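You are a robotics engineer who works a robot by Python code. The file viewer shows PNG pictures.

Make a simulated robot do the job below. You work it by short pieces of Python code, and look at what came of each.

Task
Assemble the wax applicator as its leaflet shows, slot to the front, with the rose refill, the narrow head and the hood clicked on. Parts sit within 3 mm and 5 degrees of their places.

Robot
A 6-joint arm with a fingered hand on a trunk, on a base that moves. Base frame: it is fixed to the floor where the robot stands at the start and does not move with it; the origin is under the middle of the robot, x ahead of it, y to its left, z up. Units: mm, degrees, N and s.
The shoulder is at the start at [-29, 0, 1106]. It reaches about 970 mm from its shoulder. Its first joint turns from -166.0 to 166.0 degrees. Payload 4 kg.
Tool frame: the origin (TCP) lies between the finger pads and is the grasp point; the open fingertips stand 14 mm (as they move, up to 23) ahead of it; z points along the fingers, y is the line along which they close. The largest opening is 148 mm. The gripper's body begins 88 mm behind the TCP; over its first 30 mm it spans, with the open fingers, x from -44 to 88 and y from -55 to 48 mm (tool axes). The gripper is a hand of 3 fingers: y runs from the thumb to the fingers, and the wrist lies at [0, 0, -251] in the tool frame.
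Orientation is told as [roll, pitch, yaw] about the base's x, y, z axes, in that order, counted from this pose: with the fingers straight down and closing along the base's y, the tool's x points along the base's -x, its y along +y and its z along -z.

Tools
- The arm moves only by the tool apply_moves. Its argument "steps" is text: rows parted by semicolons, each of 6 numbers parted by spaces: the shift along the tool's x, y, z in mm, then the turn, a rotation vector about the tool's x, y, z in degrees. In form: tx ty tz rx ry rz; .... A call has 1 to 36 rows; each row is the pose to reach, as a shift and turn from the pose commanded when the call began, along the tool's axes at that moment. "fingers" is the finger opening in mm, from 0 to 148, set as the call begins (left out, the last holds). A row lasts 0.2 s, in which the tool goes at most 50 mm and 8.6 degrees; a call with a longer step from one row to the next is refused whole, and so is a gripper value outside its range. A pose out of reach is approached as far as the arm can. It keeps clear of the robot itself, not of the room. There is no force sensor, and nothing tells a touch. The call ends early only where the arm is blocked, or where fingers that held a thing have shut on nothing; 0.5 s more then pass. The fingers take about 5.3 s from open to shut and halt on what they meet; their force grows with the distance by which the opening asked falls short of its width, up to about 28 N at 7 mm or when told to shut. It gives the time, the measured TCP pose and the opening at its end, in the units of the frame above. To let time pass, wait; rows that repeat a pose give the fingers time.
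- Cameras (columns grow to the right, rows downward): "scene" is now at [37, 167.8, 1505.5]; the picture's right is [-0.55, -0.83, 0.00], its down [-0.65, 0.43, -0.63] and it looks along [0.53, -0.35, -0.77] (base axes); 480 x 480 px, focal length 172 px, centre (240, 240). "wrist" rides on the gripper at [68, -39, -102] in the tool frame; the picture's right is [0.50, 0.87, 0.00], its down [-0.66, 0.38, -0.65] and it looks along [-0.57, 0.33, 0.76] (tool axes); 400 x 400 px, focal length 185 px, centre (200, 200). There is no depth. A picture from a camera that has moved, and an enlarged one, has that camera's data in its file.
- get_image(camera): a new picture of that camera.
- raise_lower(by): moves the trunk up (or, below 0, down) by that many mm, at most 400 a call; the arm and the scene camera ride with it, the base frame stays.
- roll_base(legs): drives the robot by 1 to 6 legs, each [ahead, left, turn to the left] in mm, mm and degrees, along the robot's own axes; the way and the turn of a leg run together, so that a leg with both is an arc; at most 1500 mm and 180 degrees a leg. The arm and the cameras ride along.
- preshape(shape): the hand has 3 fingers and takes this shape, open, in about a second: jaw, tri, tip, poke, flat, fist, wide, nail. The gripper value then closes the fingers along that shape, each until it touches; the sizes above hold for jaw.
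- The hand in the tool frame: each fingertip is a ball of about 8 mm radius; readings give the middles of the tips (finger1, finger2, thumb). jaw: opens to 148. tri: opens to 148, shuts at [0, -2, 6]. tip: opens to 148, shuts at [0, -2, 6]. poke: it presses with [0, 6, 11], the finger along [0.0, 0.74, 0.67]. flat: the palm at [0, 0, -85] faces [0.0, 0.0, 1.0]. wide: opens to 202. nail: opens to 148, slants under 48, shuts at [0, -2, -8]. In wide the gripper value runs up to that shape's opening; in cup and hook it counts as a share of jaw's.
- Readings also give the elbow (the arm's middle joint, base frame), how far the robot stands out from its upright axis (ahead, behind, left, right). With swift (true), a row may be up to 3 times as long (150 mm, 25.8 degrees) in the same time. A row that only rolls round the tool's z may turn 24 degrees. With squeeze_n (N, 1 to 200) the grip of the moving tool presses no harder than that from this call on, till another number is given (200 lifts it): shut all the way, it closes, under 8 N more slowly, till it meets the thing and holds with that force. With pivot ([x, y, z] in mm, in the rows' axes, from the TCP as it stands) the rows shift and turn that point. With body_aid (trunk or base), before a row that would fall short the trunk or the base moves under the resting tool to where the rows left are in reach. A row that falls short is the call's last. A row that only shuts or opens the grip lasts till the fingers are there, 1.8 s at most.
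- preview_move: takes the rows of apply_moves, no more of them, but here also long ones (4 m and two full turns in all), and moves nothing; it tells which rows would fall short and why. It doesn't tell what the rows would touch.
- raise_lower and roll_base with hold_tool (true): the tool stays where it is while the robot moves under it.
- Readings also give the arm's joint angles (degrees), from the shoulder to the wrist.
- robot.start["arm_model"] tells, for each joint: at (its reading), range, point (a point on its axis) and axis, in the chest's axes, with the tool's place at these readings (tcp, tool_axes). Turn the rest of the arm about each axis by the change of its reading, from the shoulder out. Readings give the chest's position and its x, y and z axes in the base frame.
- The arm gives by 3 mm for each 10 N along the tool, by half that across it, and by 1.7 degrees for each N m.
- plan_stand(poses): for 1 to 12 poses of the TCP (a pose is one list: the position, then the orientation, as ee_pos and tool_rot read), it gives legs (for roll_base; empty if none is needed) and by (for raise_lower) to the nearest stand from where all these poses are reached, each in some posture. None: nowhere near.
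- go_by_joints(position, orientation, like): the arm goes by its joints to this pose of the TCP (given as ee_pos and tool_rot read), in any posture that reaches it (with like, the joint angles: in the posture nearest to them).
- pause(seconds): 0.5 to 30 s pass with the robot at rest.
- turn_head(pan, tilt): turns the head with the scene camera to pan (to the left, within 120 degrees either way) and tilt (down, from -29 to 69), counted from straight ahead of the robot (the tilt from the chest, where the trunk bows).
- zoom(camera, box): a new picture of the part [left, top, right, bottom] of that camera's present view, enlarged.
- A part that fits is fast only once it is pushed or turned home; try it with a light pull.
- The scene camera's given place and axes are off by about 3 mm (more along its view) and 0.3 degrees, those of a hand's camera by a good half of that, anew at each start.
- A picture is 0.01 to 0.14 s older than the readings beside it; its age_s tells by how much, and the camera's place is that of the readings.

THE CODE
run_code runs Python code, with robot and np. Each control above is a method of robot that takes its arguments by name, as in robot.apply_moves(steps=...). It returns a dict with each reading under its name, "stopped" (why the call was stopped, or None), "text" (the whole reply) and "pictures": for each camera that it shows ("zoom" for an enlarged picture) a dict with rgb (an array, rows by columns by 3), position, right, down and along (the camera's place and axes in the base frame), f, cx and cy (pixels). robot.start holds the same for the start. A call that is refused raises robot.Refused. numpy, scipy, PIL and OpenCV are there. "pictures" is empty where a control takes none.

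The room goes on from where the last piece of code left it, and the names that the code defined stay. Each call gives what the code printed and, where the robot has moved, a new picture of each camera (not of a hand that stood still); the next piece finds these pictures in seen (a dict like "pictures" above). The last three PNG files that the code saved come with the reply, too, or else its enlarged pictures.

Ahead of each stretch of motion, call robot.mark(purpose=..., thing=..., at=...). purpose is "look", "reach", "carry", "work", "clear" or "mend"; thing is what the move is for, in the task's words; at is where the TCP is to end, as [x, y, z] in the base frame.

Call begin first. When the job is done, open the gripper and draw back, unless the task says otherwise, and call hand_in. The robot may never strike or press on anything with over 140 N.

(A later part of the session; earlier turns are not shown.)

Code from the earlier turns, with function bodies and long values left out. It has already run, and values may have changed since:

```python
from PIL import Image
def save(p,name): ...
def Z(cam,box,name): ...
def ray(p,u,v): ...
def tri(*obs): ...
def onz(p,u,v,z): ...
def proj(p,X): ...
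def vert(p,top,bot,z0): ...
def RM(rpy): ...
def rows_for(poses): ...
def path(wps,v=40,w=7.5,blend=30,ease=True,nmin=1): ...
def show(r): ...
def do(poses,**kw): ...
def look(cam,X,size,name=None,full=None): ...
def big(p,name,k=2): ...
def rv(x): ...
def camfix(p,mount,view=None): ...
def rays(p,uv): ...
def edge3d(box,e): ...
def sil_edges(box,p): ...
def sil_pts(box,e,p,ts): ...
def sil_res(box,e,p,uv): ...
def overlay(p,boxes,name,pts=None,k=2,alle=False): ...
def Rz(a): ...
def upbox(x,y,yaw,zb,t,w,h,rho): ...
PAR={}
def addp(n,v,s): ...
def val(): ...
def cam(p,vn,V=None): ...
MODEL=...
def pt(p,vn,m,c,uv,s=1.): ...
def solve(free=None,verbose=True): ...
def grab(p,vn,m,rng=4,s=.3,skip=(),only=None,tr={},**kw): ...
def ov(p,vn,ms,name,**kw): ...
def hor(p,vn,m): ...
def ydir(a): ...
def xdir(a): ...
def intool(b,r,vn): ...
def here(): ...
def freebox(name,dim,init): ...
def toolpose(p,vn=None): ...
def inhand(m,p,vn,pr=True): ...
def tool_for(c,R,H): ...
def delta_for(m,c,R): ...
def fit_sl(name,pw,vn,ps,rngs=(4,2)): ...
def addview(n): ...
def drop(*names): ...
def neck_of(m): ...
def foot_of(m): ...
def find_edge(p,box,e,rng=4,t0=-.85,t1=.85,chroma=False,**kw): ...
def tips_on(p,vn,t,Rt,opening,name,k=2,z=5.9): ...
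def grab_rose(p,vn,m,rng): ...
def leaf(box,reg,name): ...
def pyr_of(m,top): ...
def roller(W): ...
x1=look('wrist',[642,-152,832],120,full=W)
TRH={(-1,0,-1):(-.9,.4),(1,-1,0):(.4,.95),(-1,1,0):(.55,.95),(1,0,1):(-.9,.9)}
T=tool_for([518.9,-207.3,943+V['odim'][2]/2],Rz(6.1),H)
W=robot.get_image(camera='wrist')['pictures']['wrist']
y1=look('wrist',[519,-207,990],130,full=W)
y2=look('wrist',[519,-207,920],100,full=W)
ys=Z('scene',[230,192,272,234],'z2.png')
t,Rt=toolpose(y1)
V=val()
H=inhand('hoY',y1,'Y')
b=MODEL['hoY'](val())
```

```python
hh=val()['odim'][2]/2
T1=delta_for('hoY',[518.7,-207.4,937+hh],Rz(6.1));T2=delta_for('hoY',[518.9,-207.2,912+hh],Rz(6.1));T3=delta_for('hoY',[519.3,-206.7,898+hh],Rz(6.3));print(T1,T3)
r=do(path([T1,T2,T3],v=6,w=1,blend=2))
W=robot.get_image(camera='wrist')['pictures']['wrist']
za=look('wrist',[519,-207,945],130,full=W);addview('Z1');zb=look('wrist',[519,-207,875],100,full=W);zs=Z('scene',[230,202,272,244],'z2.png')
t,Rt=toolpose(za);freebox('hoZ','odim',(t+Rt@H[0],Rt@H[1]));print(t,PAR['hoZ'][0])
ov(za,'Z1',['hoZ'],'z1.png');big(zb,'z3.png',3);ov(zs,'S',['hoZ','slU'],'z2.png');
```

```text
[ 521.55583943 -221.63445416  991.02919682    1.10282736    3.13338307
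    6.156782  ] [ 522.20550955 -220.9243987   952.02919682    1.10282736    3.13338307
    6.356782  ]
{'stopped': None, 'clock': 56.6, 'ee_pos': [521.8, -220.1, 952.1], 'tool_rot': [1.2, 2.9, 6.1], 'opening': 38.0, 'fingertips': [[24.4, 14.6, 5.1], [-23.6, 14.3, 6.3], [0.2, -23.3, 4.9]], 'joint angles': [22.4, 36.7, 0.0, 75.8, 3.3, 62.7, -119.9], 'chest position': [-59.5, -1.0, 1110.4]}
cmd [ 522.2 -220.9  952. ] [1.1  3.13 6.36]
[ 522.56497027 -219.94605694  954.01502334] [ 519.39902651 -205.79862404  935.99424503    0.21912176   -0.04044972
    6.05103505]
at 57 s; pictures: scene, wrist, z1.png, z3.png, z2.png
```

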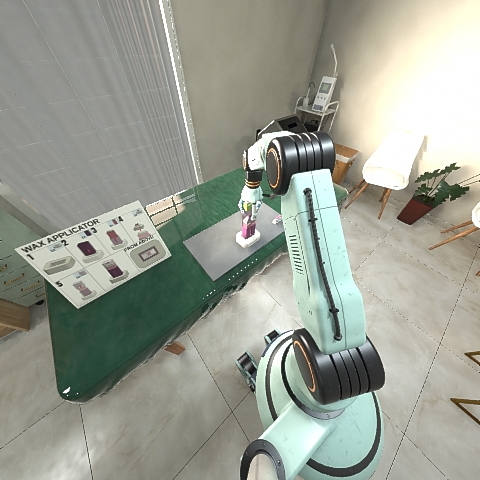

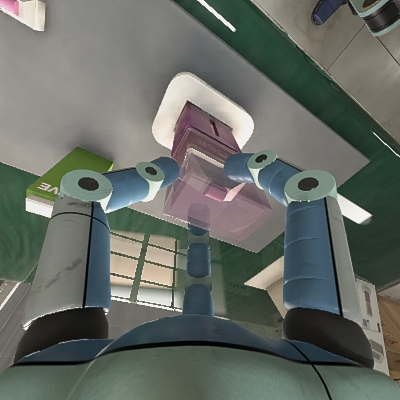

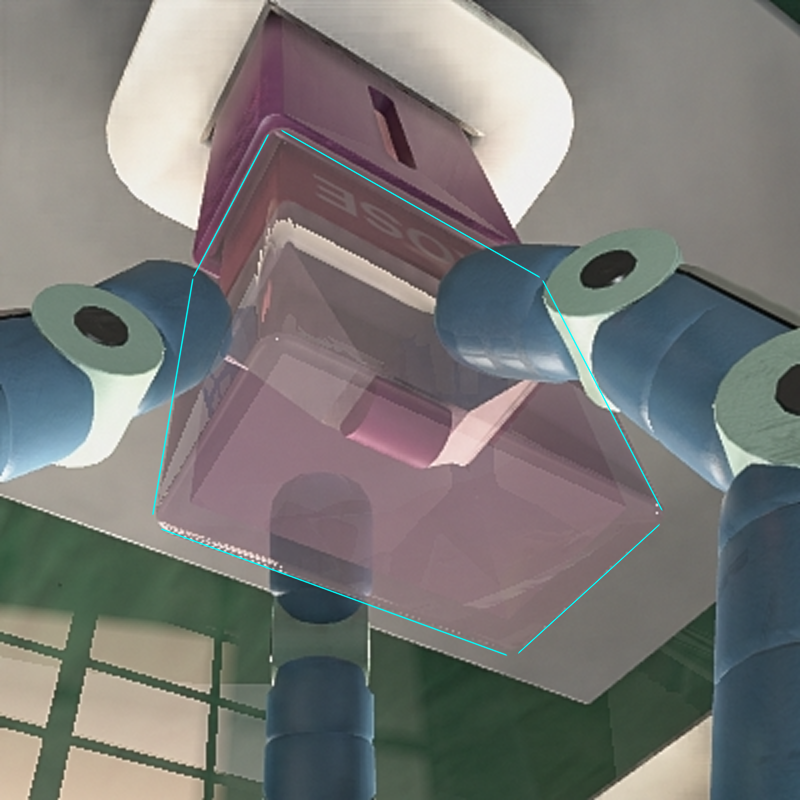

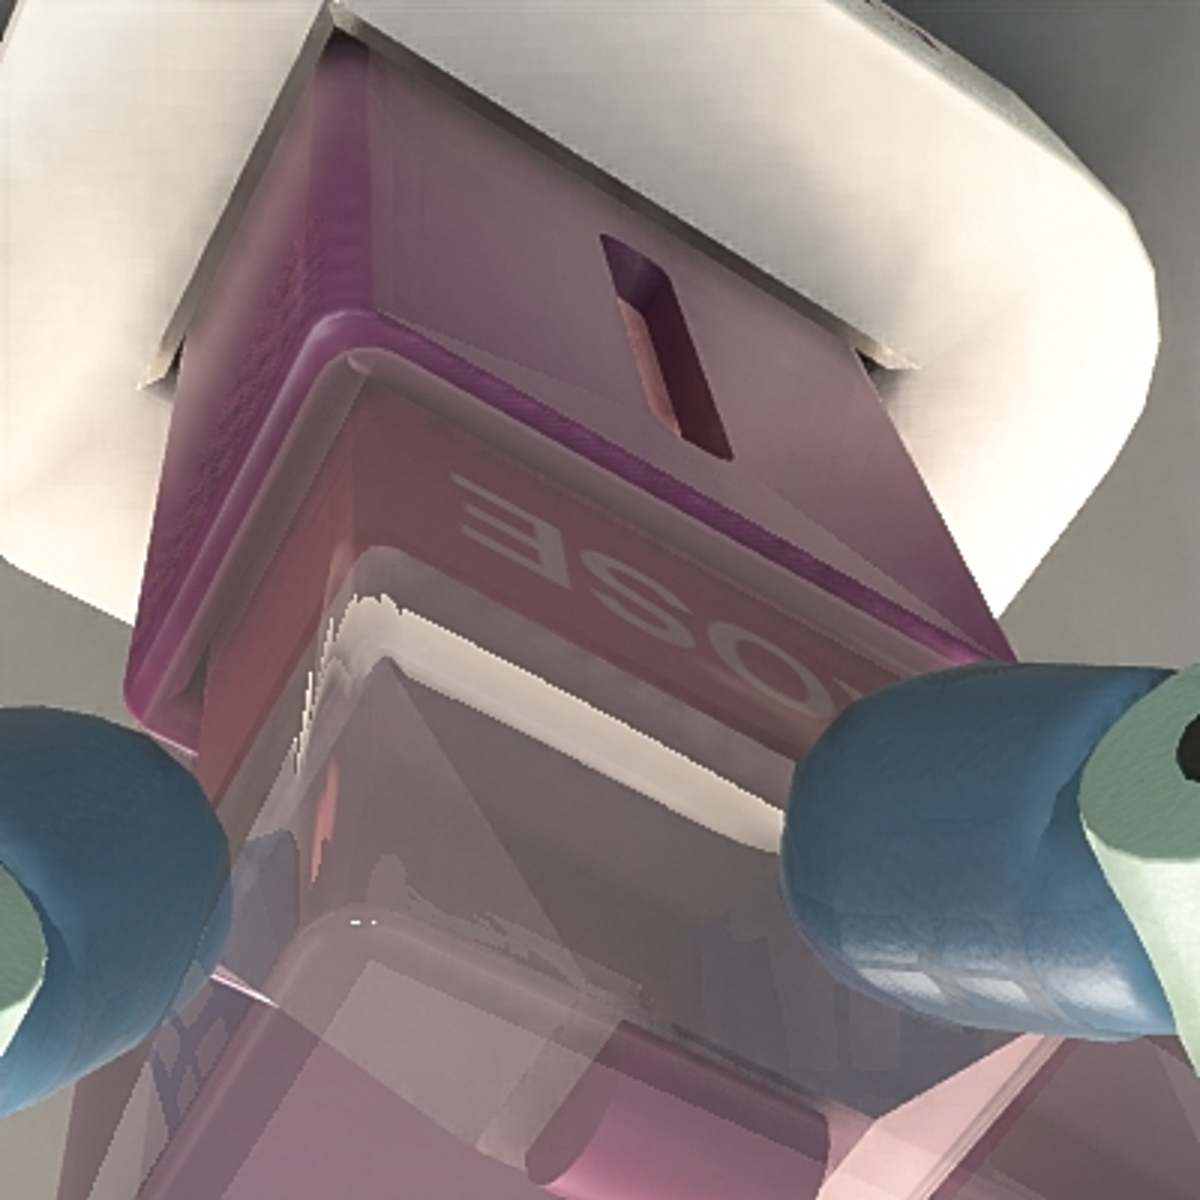

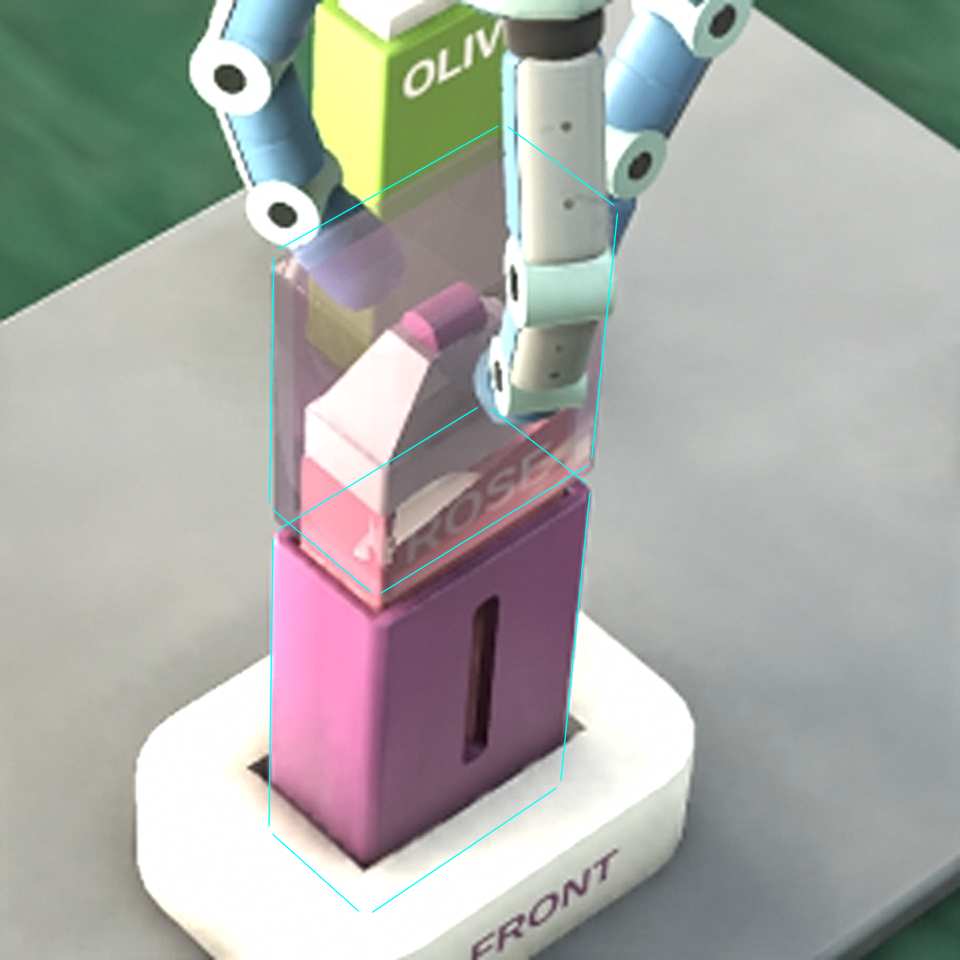

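```python
robot.mark(purpose='work',thing='click the hood on',at=[522.2,-221.1,938.5])
a=here();a[2]=938.5;a[1]-=.2
r=do(path([a],v=2.5))
W=robot.get_image(camera='wrist')['pictures']['wrist']
za=look('wrist',[519,-207,940],130,full=W);addview('Z1');zb=look('wrist',[519,-207,875],100,full=W);zs=Z('scene',[230,202,272,244],'z2.png')
t,Rt=toolpose(za);freebox('hoZ','odim',(t+Rt@H[0],Rt@H[1]));print(t,PAR['hoZ'][0])
MODEL['hoGoal']=lambda V:upbox(*V['slU'],V['slH'][3]+V['sdim'][2],*V['odim'])
ov(za,'Z1',['hoGoal'],'z1.png');big(zb,'z3.png',3);ov(zs,'S',['hoGoal'],'z2.png');
```

```text
{'stopped': None, 'clock': 58.3, 'ee_pos': [523.1, -221.6, 943.5], 'tool_rot': [1.2, 2.7, 6.2], 'opening': 38.3, 'fingertips': [[24.4, 14.6, 5.1], [-22.7, 14.0, 5.3], [0.2, -23.3, 4.9]], 'joint angles': [22.5, 37.6, 0.0, 76.0, 3.4, 61.5, -120.2], 'chest position': [-58.3, -0.3, 1110.8]}
cmd [ 522.2 -221.1  938.5] [1.1  3.13 6.36]
[ 523.93529362 -222.35348718  943.67969517] [ 520.81734565 -208.27400262  925.59743803   -0.012427     -0.16015003
    6.04003371]
at 58 s; pictures: scene, wrist, z1.png, z3.png, z2.png
```

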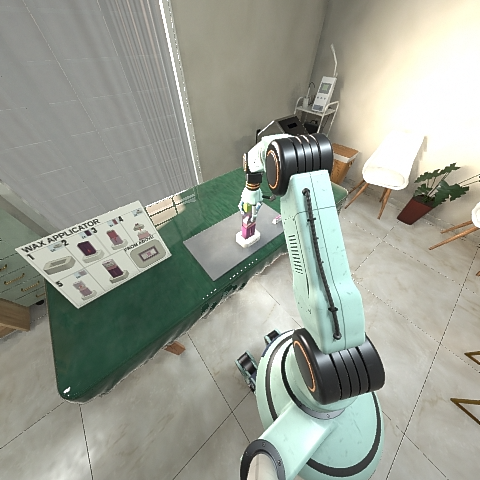

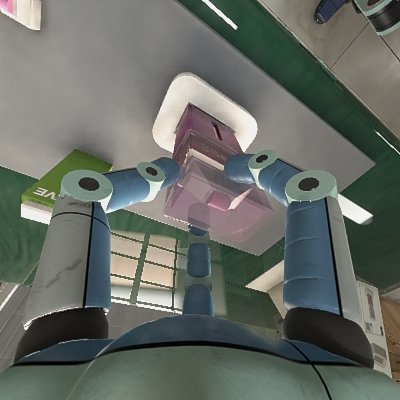

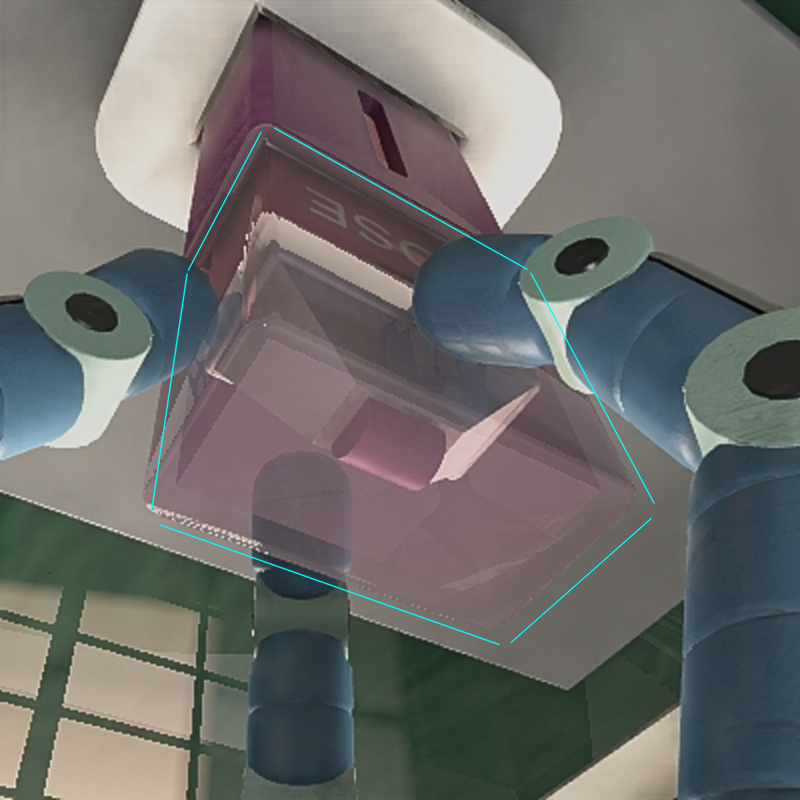

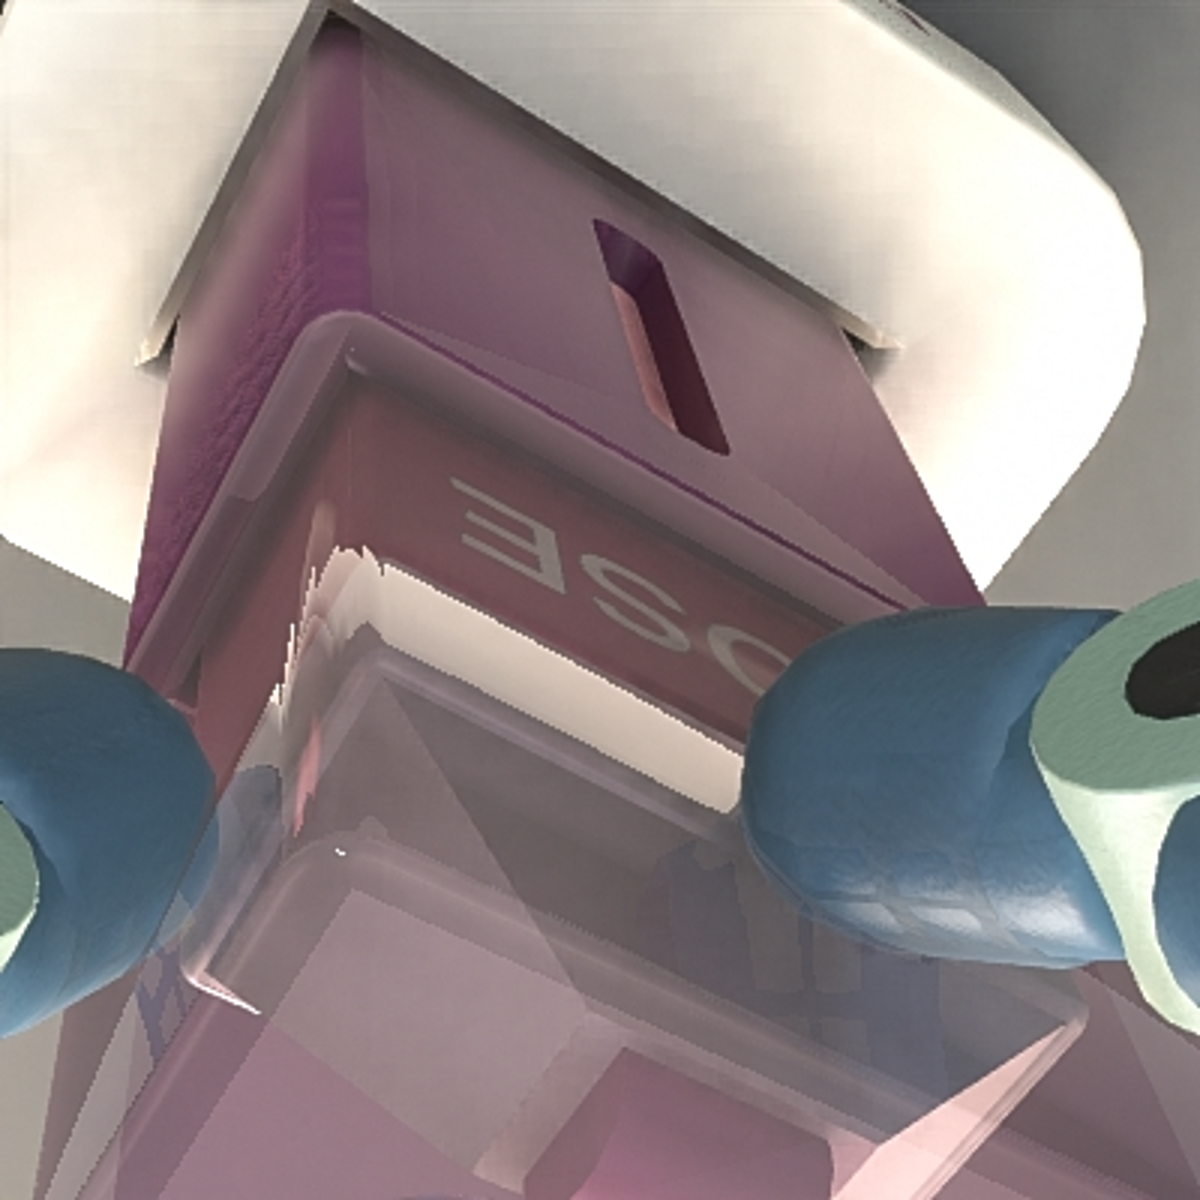

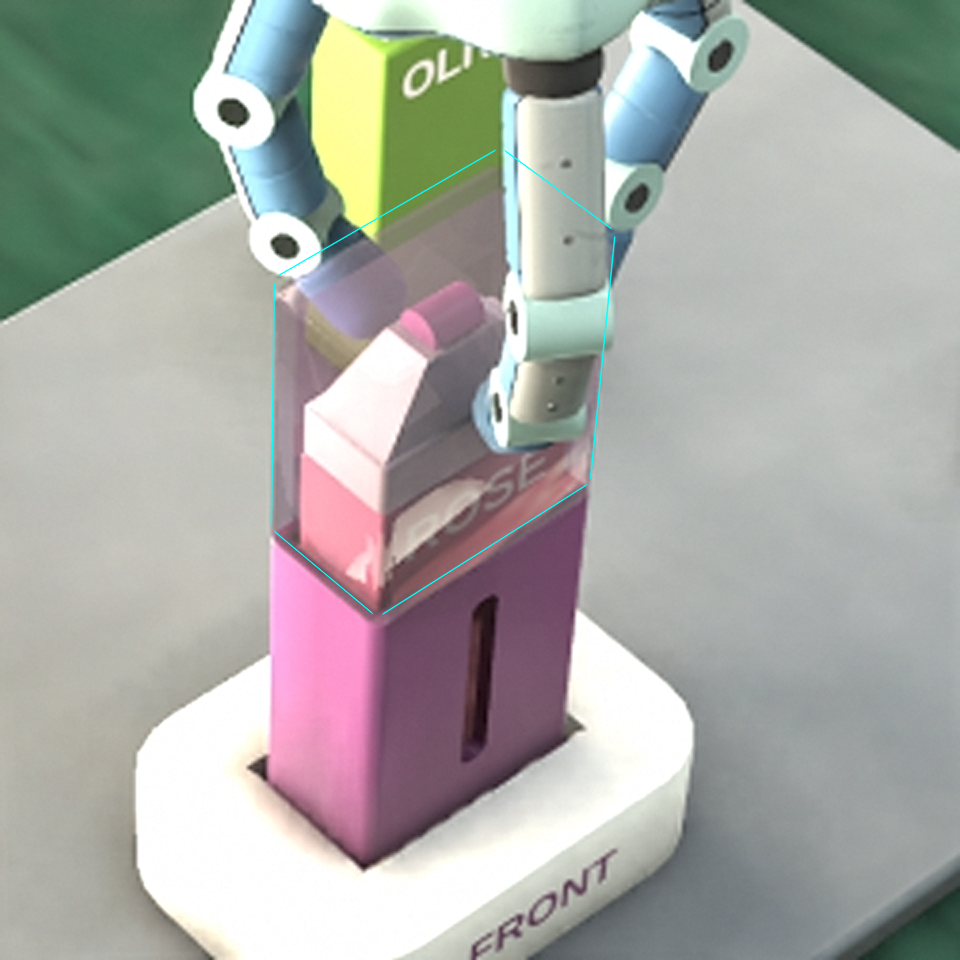

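```python
robot.mark(purpose='work',thing='light pull on the hood',at=[522.2,-221.1,950])
a=here();a[2]=950
r=do(path([a],v=4))
W=robot.get_image(camera='wrist')['pictures']['wrist']
zb2=look('wrist',[519,-207,875],100,full=W);zs2=Z('scene',[230,202,272,244],'z2.png')
big(zb2,'z3.png',2)
Image.fromarray(np.concatenate([zs['rgb'][60:470,100:340],zs2['rgb'][60:470,100:340]],1).astype(np.uint8)).resize((1200,1025),Image.BICUBIC).save('z2.png')
```

```text
{'stopped': None, 'clock': 59.6, 'ee_pos': [523.3, -221.1, 948.7], 'tool_rot': [1.2, 2.8, 6.2], 'opening': 37.7, 'fingertips': [[24.4, 14.6, 5.1], [-22.7, 14.0, 5.3], [-0.4, -21.7, 5.3]], 'joint angles': [22.4, 37.1, 0.0, 75.7, 3.3, 62.3, -120.0], 'chest position': [-59.0, -0.4, 1110.5]}
cmd [ 522.2 -221.1  950. ] [1.1  3.13 6.36]
at 60 s; pictures: scene, wrist, z3.png, z2.png
```

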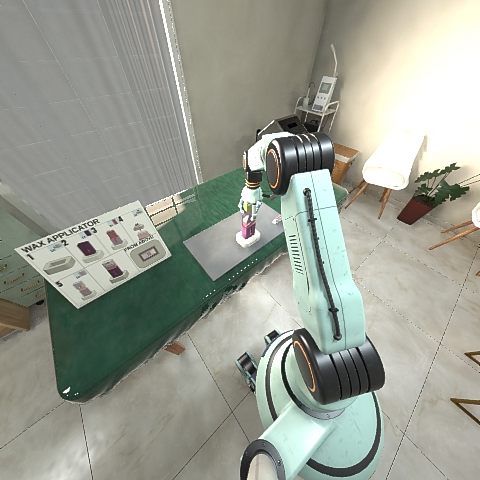

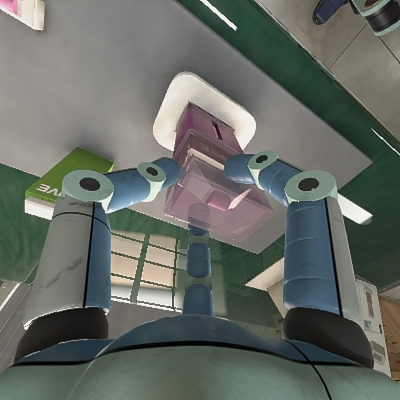

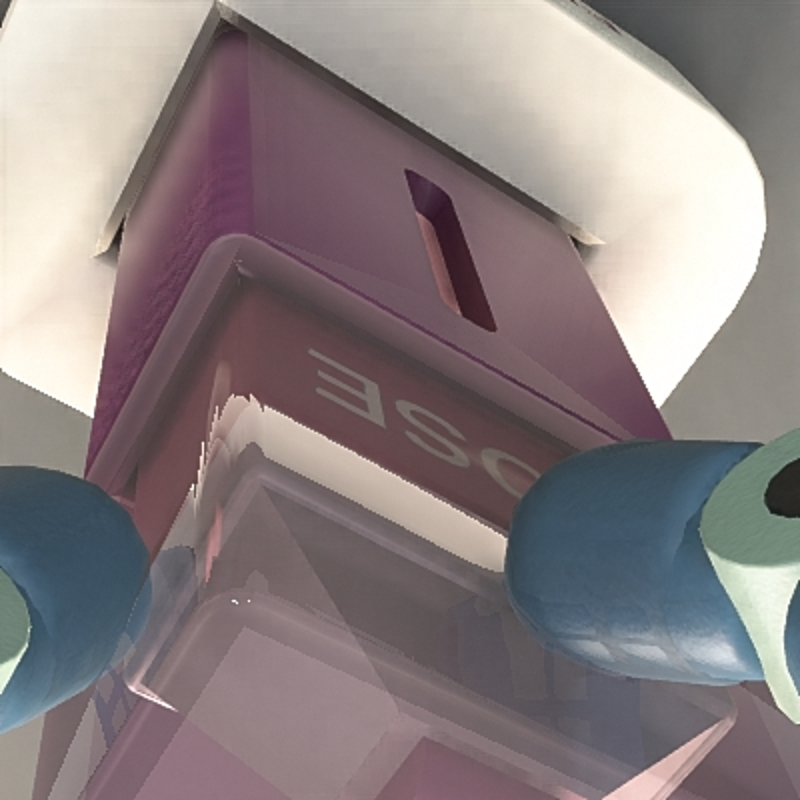

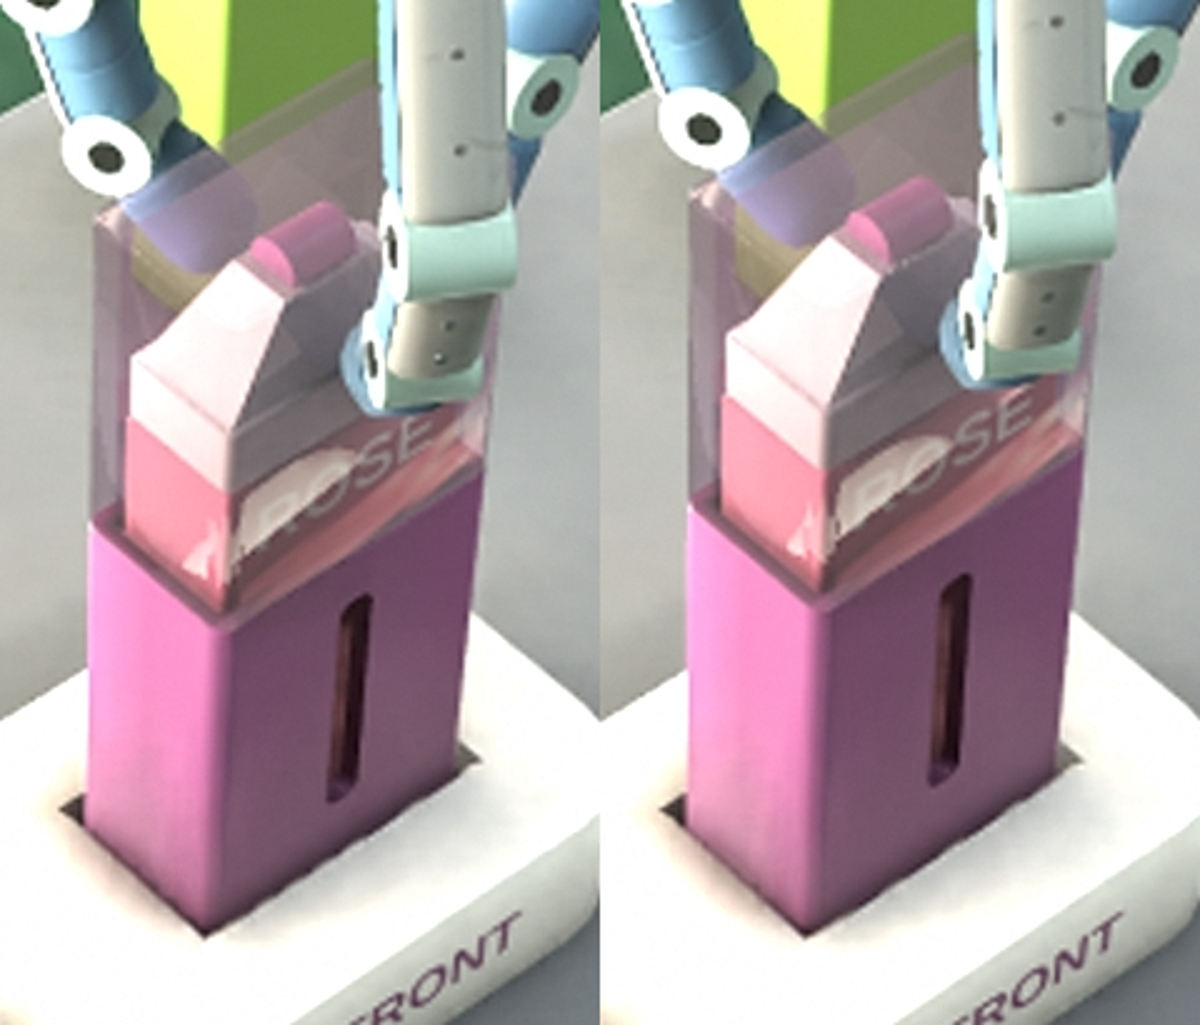

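```python
robot.mark(purpose='work',thing='seat the applicator in its base again',at=[521.7,-221.1,943])
a=here();a[0]-=.5;a[2]=943
r=do(path([a],v=4))
robot.mark(purpose='clear',thing='hood',at=[480,-235,1075])
a=here();a[2]=1015
r=do([here()]+path([a,[480,-235,1075,0,0,6]],v=32,blend=25),fingers=68)
W=robot.get_image(camera='wrist')['pictures']['wrist']
fa=look('wrist',[519,-206,885],150,full=W);addview('FIN');fb=Z('scene',[230,208,272,250],'z2.png');fc=Z('scene',[180,180,300,300],'z3.png')
ov(fa,'FIN',['hoGoal','slU'],'z1.png');ov(fb,'S',['hoGoal','slU','base'],'z2.png');save(fc,'z3.png')
```

```text
{'stopped': None, 'clock': 60.7, 'ee_pos': [522.4, -222.9, 943.6], 'tool_rot': [1.2, 2.8, 6.2], 'opening': 37.7, 'fingertips': [[24.4, 14.6, 5.1], [-22.7, 14.0, 5.3], [-0.4, -21.7, 5.3]], 'joint angles': [22.5, 37.5, 0.0, 76.1, 3.4, 61.6, -120.1], 'chest position': [-59.3, -0.2, 1110.5]}
cmd [ 521.7 -221.1  943. ] [1.1  3.13 6.36]
{'stopped': None, 'clock': 63.7, 'ee_pos': [480.8, -234.6, 1075.3], 'tool_rot': [-0.1, 0.3, 6.1], 'opening': 69.2, 'fingertips': [[36.3, 20.9, 5.6], [-37.0, 20.3, 6.3], [0.1, -42.4, 5.1]], 'joint angles': [26.3, 22.9, 0.0, 79.4, 3.9, 70.2, -123.5], 'chest position': [-59.0, -0.4, 1110.5]}
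cmd [ 480. -235. 1075.] [0. 0. 6.]
at 64 s; pictures: scene, wrist, z1.png, z2.png, z3.png
```

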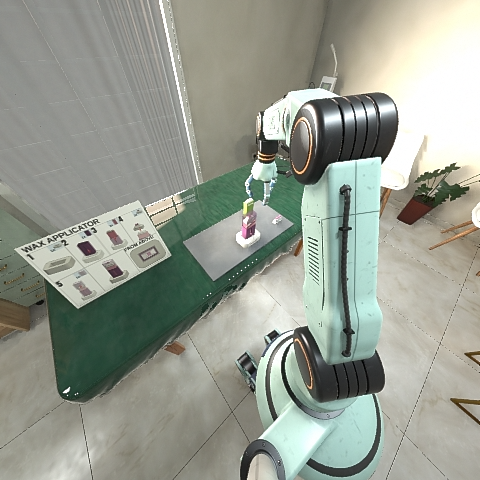

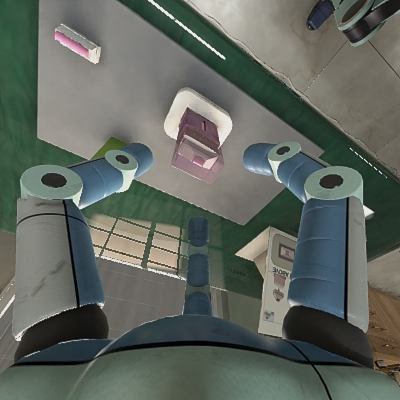

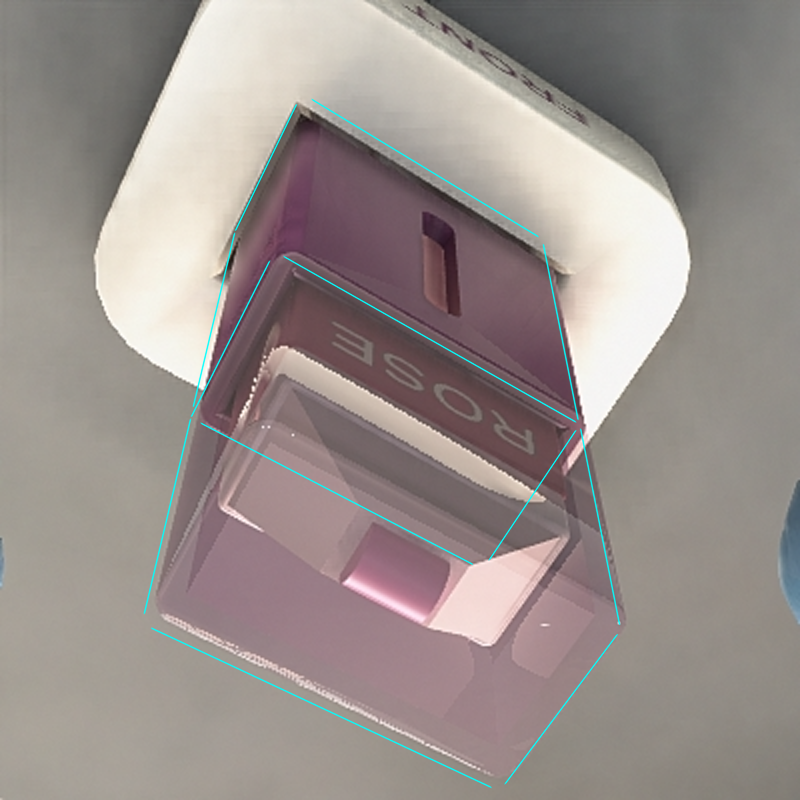

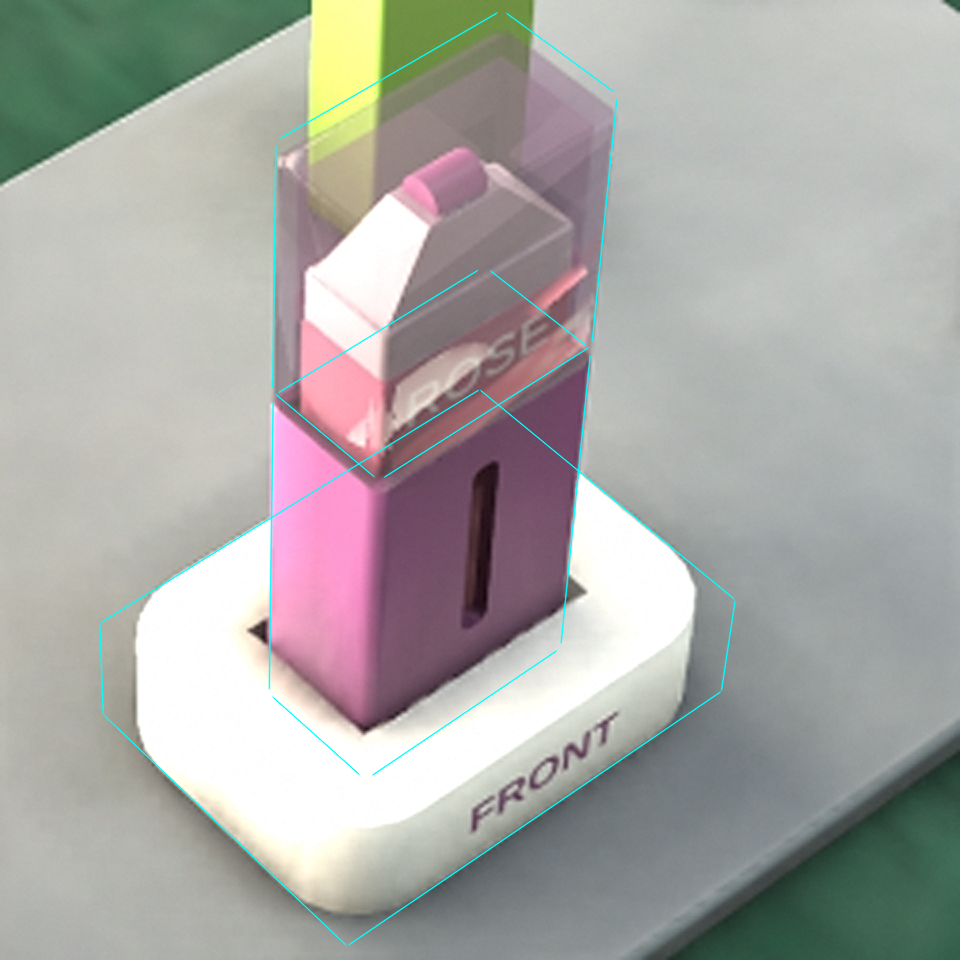

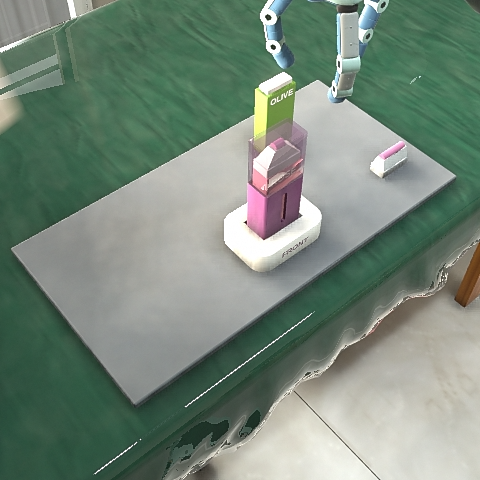

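```python
drop('hoZ')
for c,uv in [((1,-1,1),(106,139)),((-1,1,1),(289,137)),((-1,-1,1),(149,50.5))]: pt(fa,'FIN','rim',c,uv,1.2)
b=MODEL['hoGoal'](val());freebox('hoF','odim',(b[0]-[0,0,2.5],b[1]));freebox('slFin','sdim',MODEL['slU'](val()))
PAR['slFin'][2][2]=.1
solve(['FIN'],verbose=False)
for rng in (5,3):
    grab(fa,'FIN','hoF',rng,.2,only=[(1,0,1),(0,1,1),(1,-1,0),(-1,1,0)],chroma=True,thr=1.2)
    grab(fb,'S','hoF',rng,.4,only=[(1,1,0),(-1,-1,0),(1,0,1),(0,-1,1)],thr=1.2)
    grab(fa,'FIN','slFin',rng,.2,only=[(1,-1,0),(-1,1,0)],tr={(-1,1,0):(-.2,.9),(1,-1,0):(-.2,.8)},chroma=True)
    grab(fb,'S','slFin',rng,.4,only=[(1,1,0),(-1,-1,0)],tr={(1,1,0):(-.2,.9),(-1,-1,0):(-.2,.9)},chroma=True)
    solve(['FIN','hoF','slFin'],verbose=False)
V=val();print({k:np.round(V[k],2) for k in ('base','slFin','hoF')});print('hood top over base top',V['hoF'][2]+V['odim'][2]/2-V['z0'][0]-V['bdim'][2],'leaflet',(697-180)/3.41)
```

```text
{'base': array([ 519.39, -206.18,    5.82]), 'slFin': array([ 518.99, -206.  ,  840.9 ,    0.08,    0.06,    6.25]), 'hoF': array([ 518.82, -206.06,  925.45,   -0.28,   -0.42,    5.97])}
hood top over base top 150.04919472476638 leaflet 151.61290322580643
at 64 s; pictures: none, as the robot has not moved
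```

Request:
hand_in()

```text
Handed in.
```

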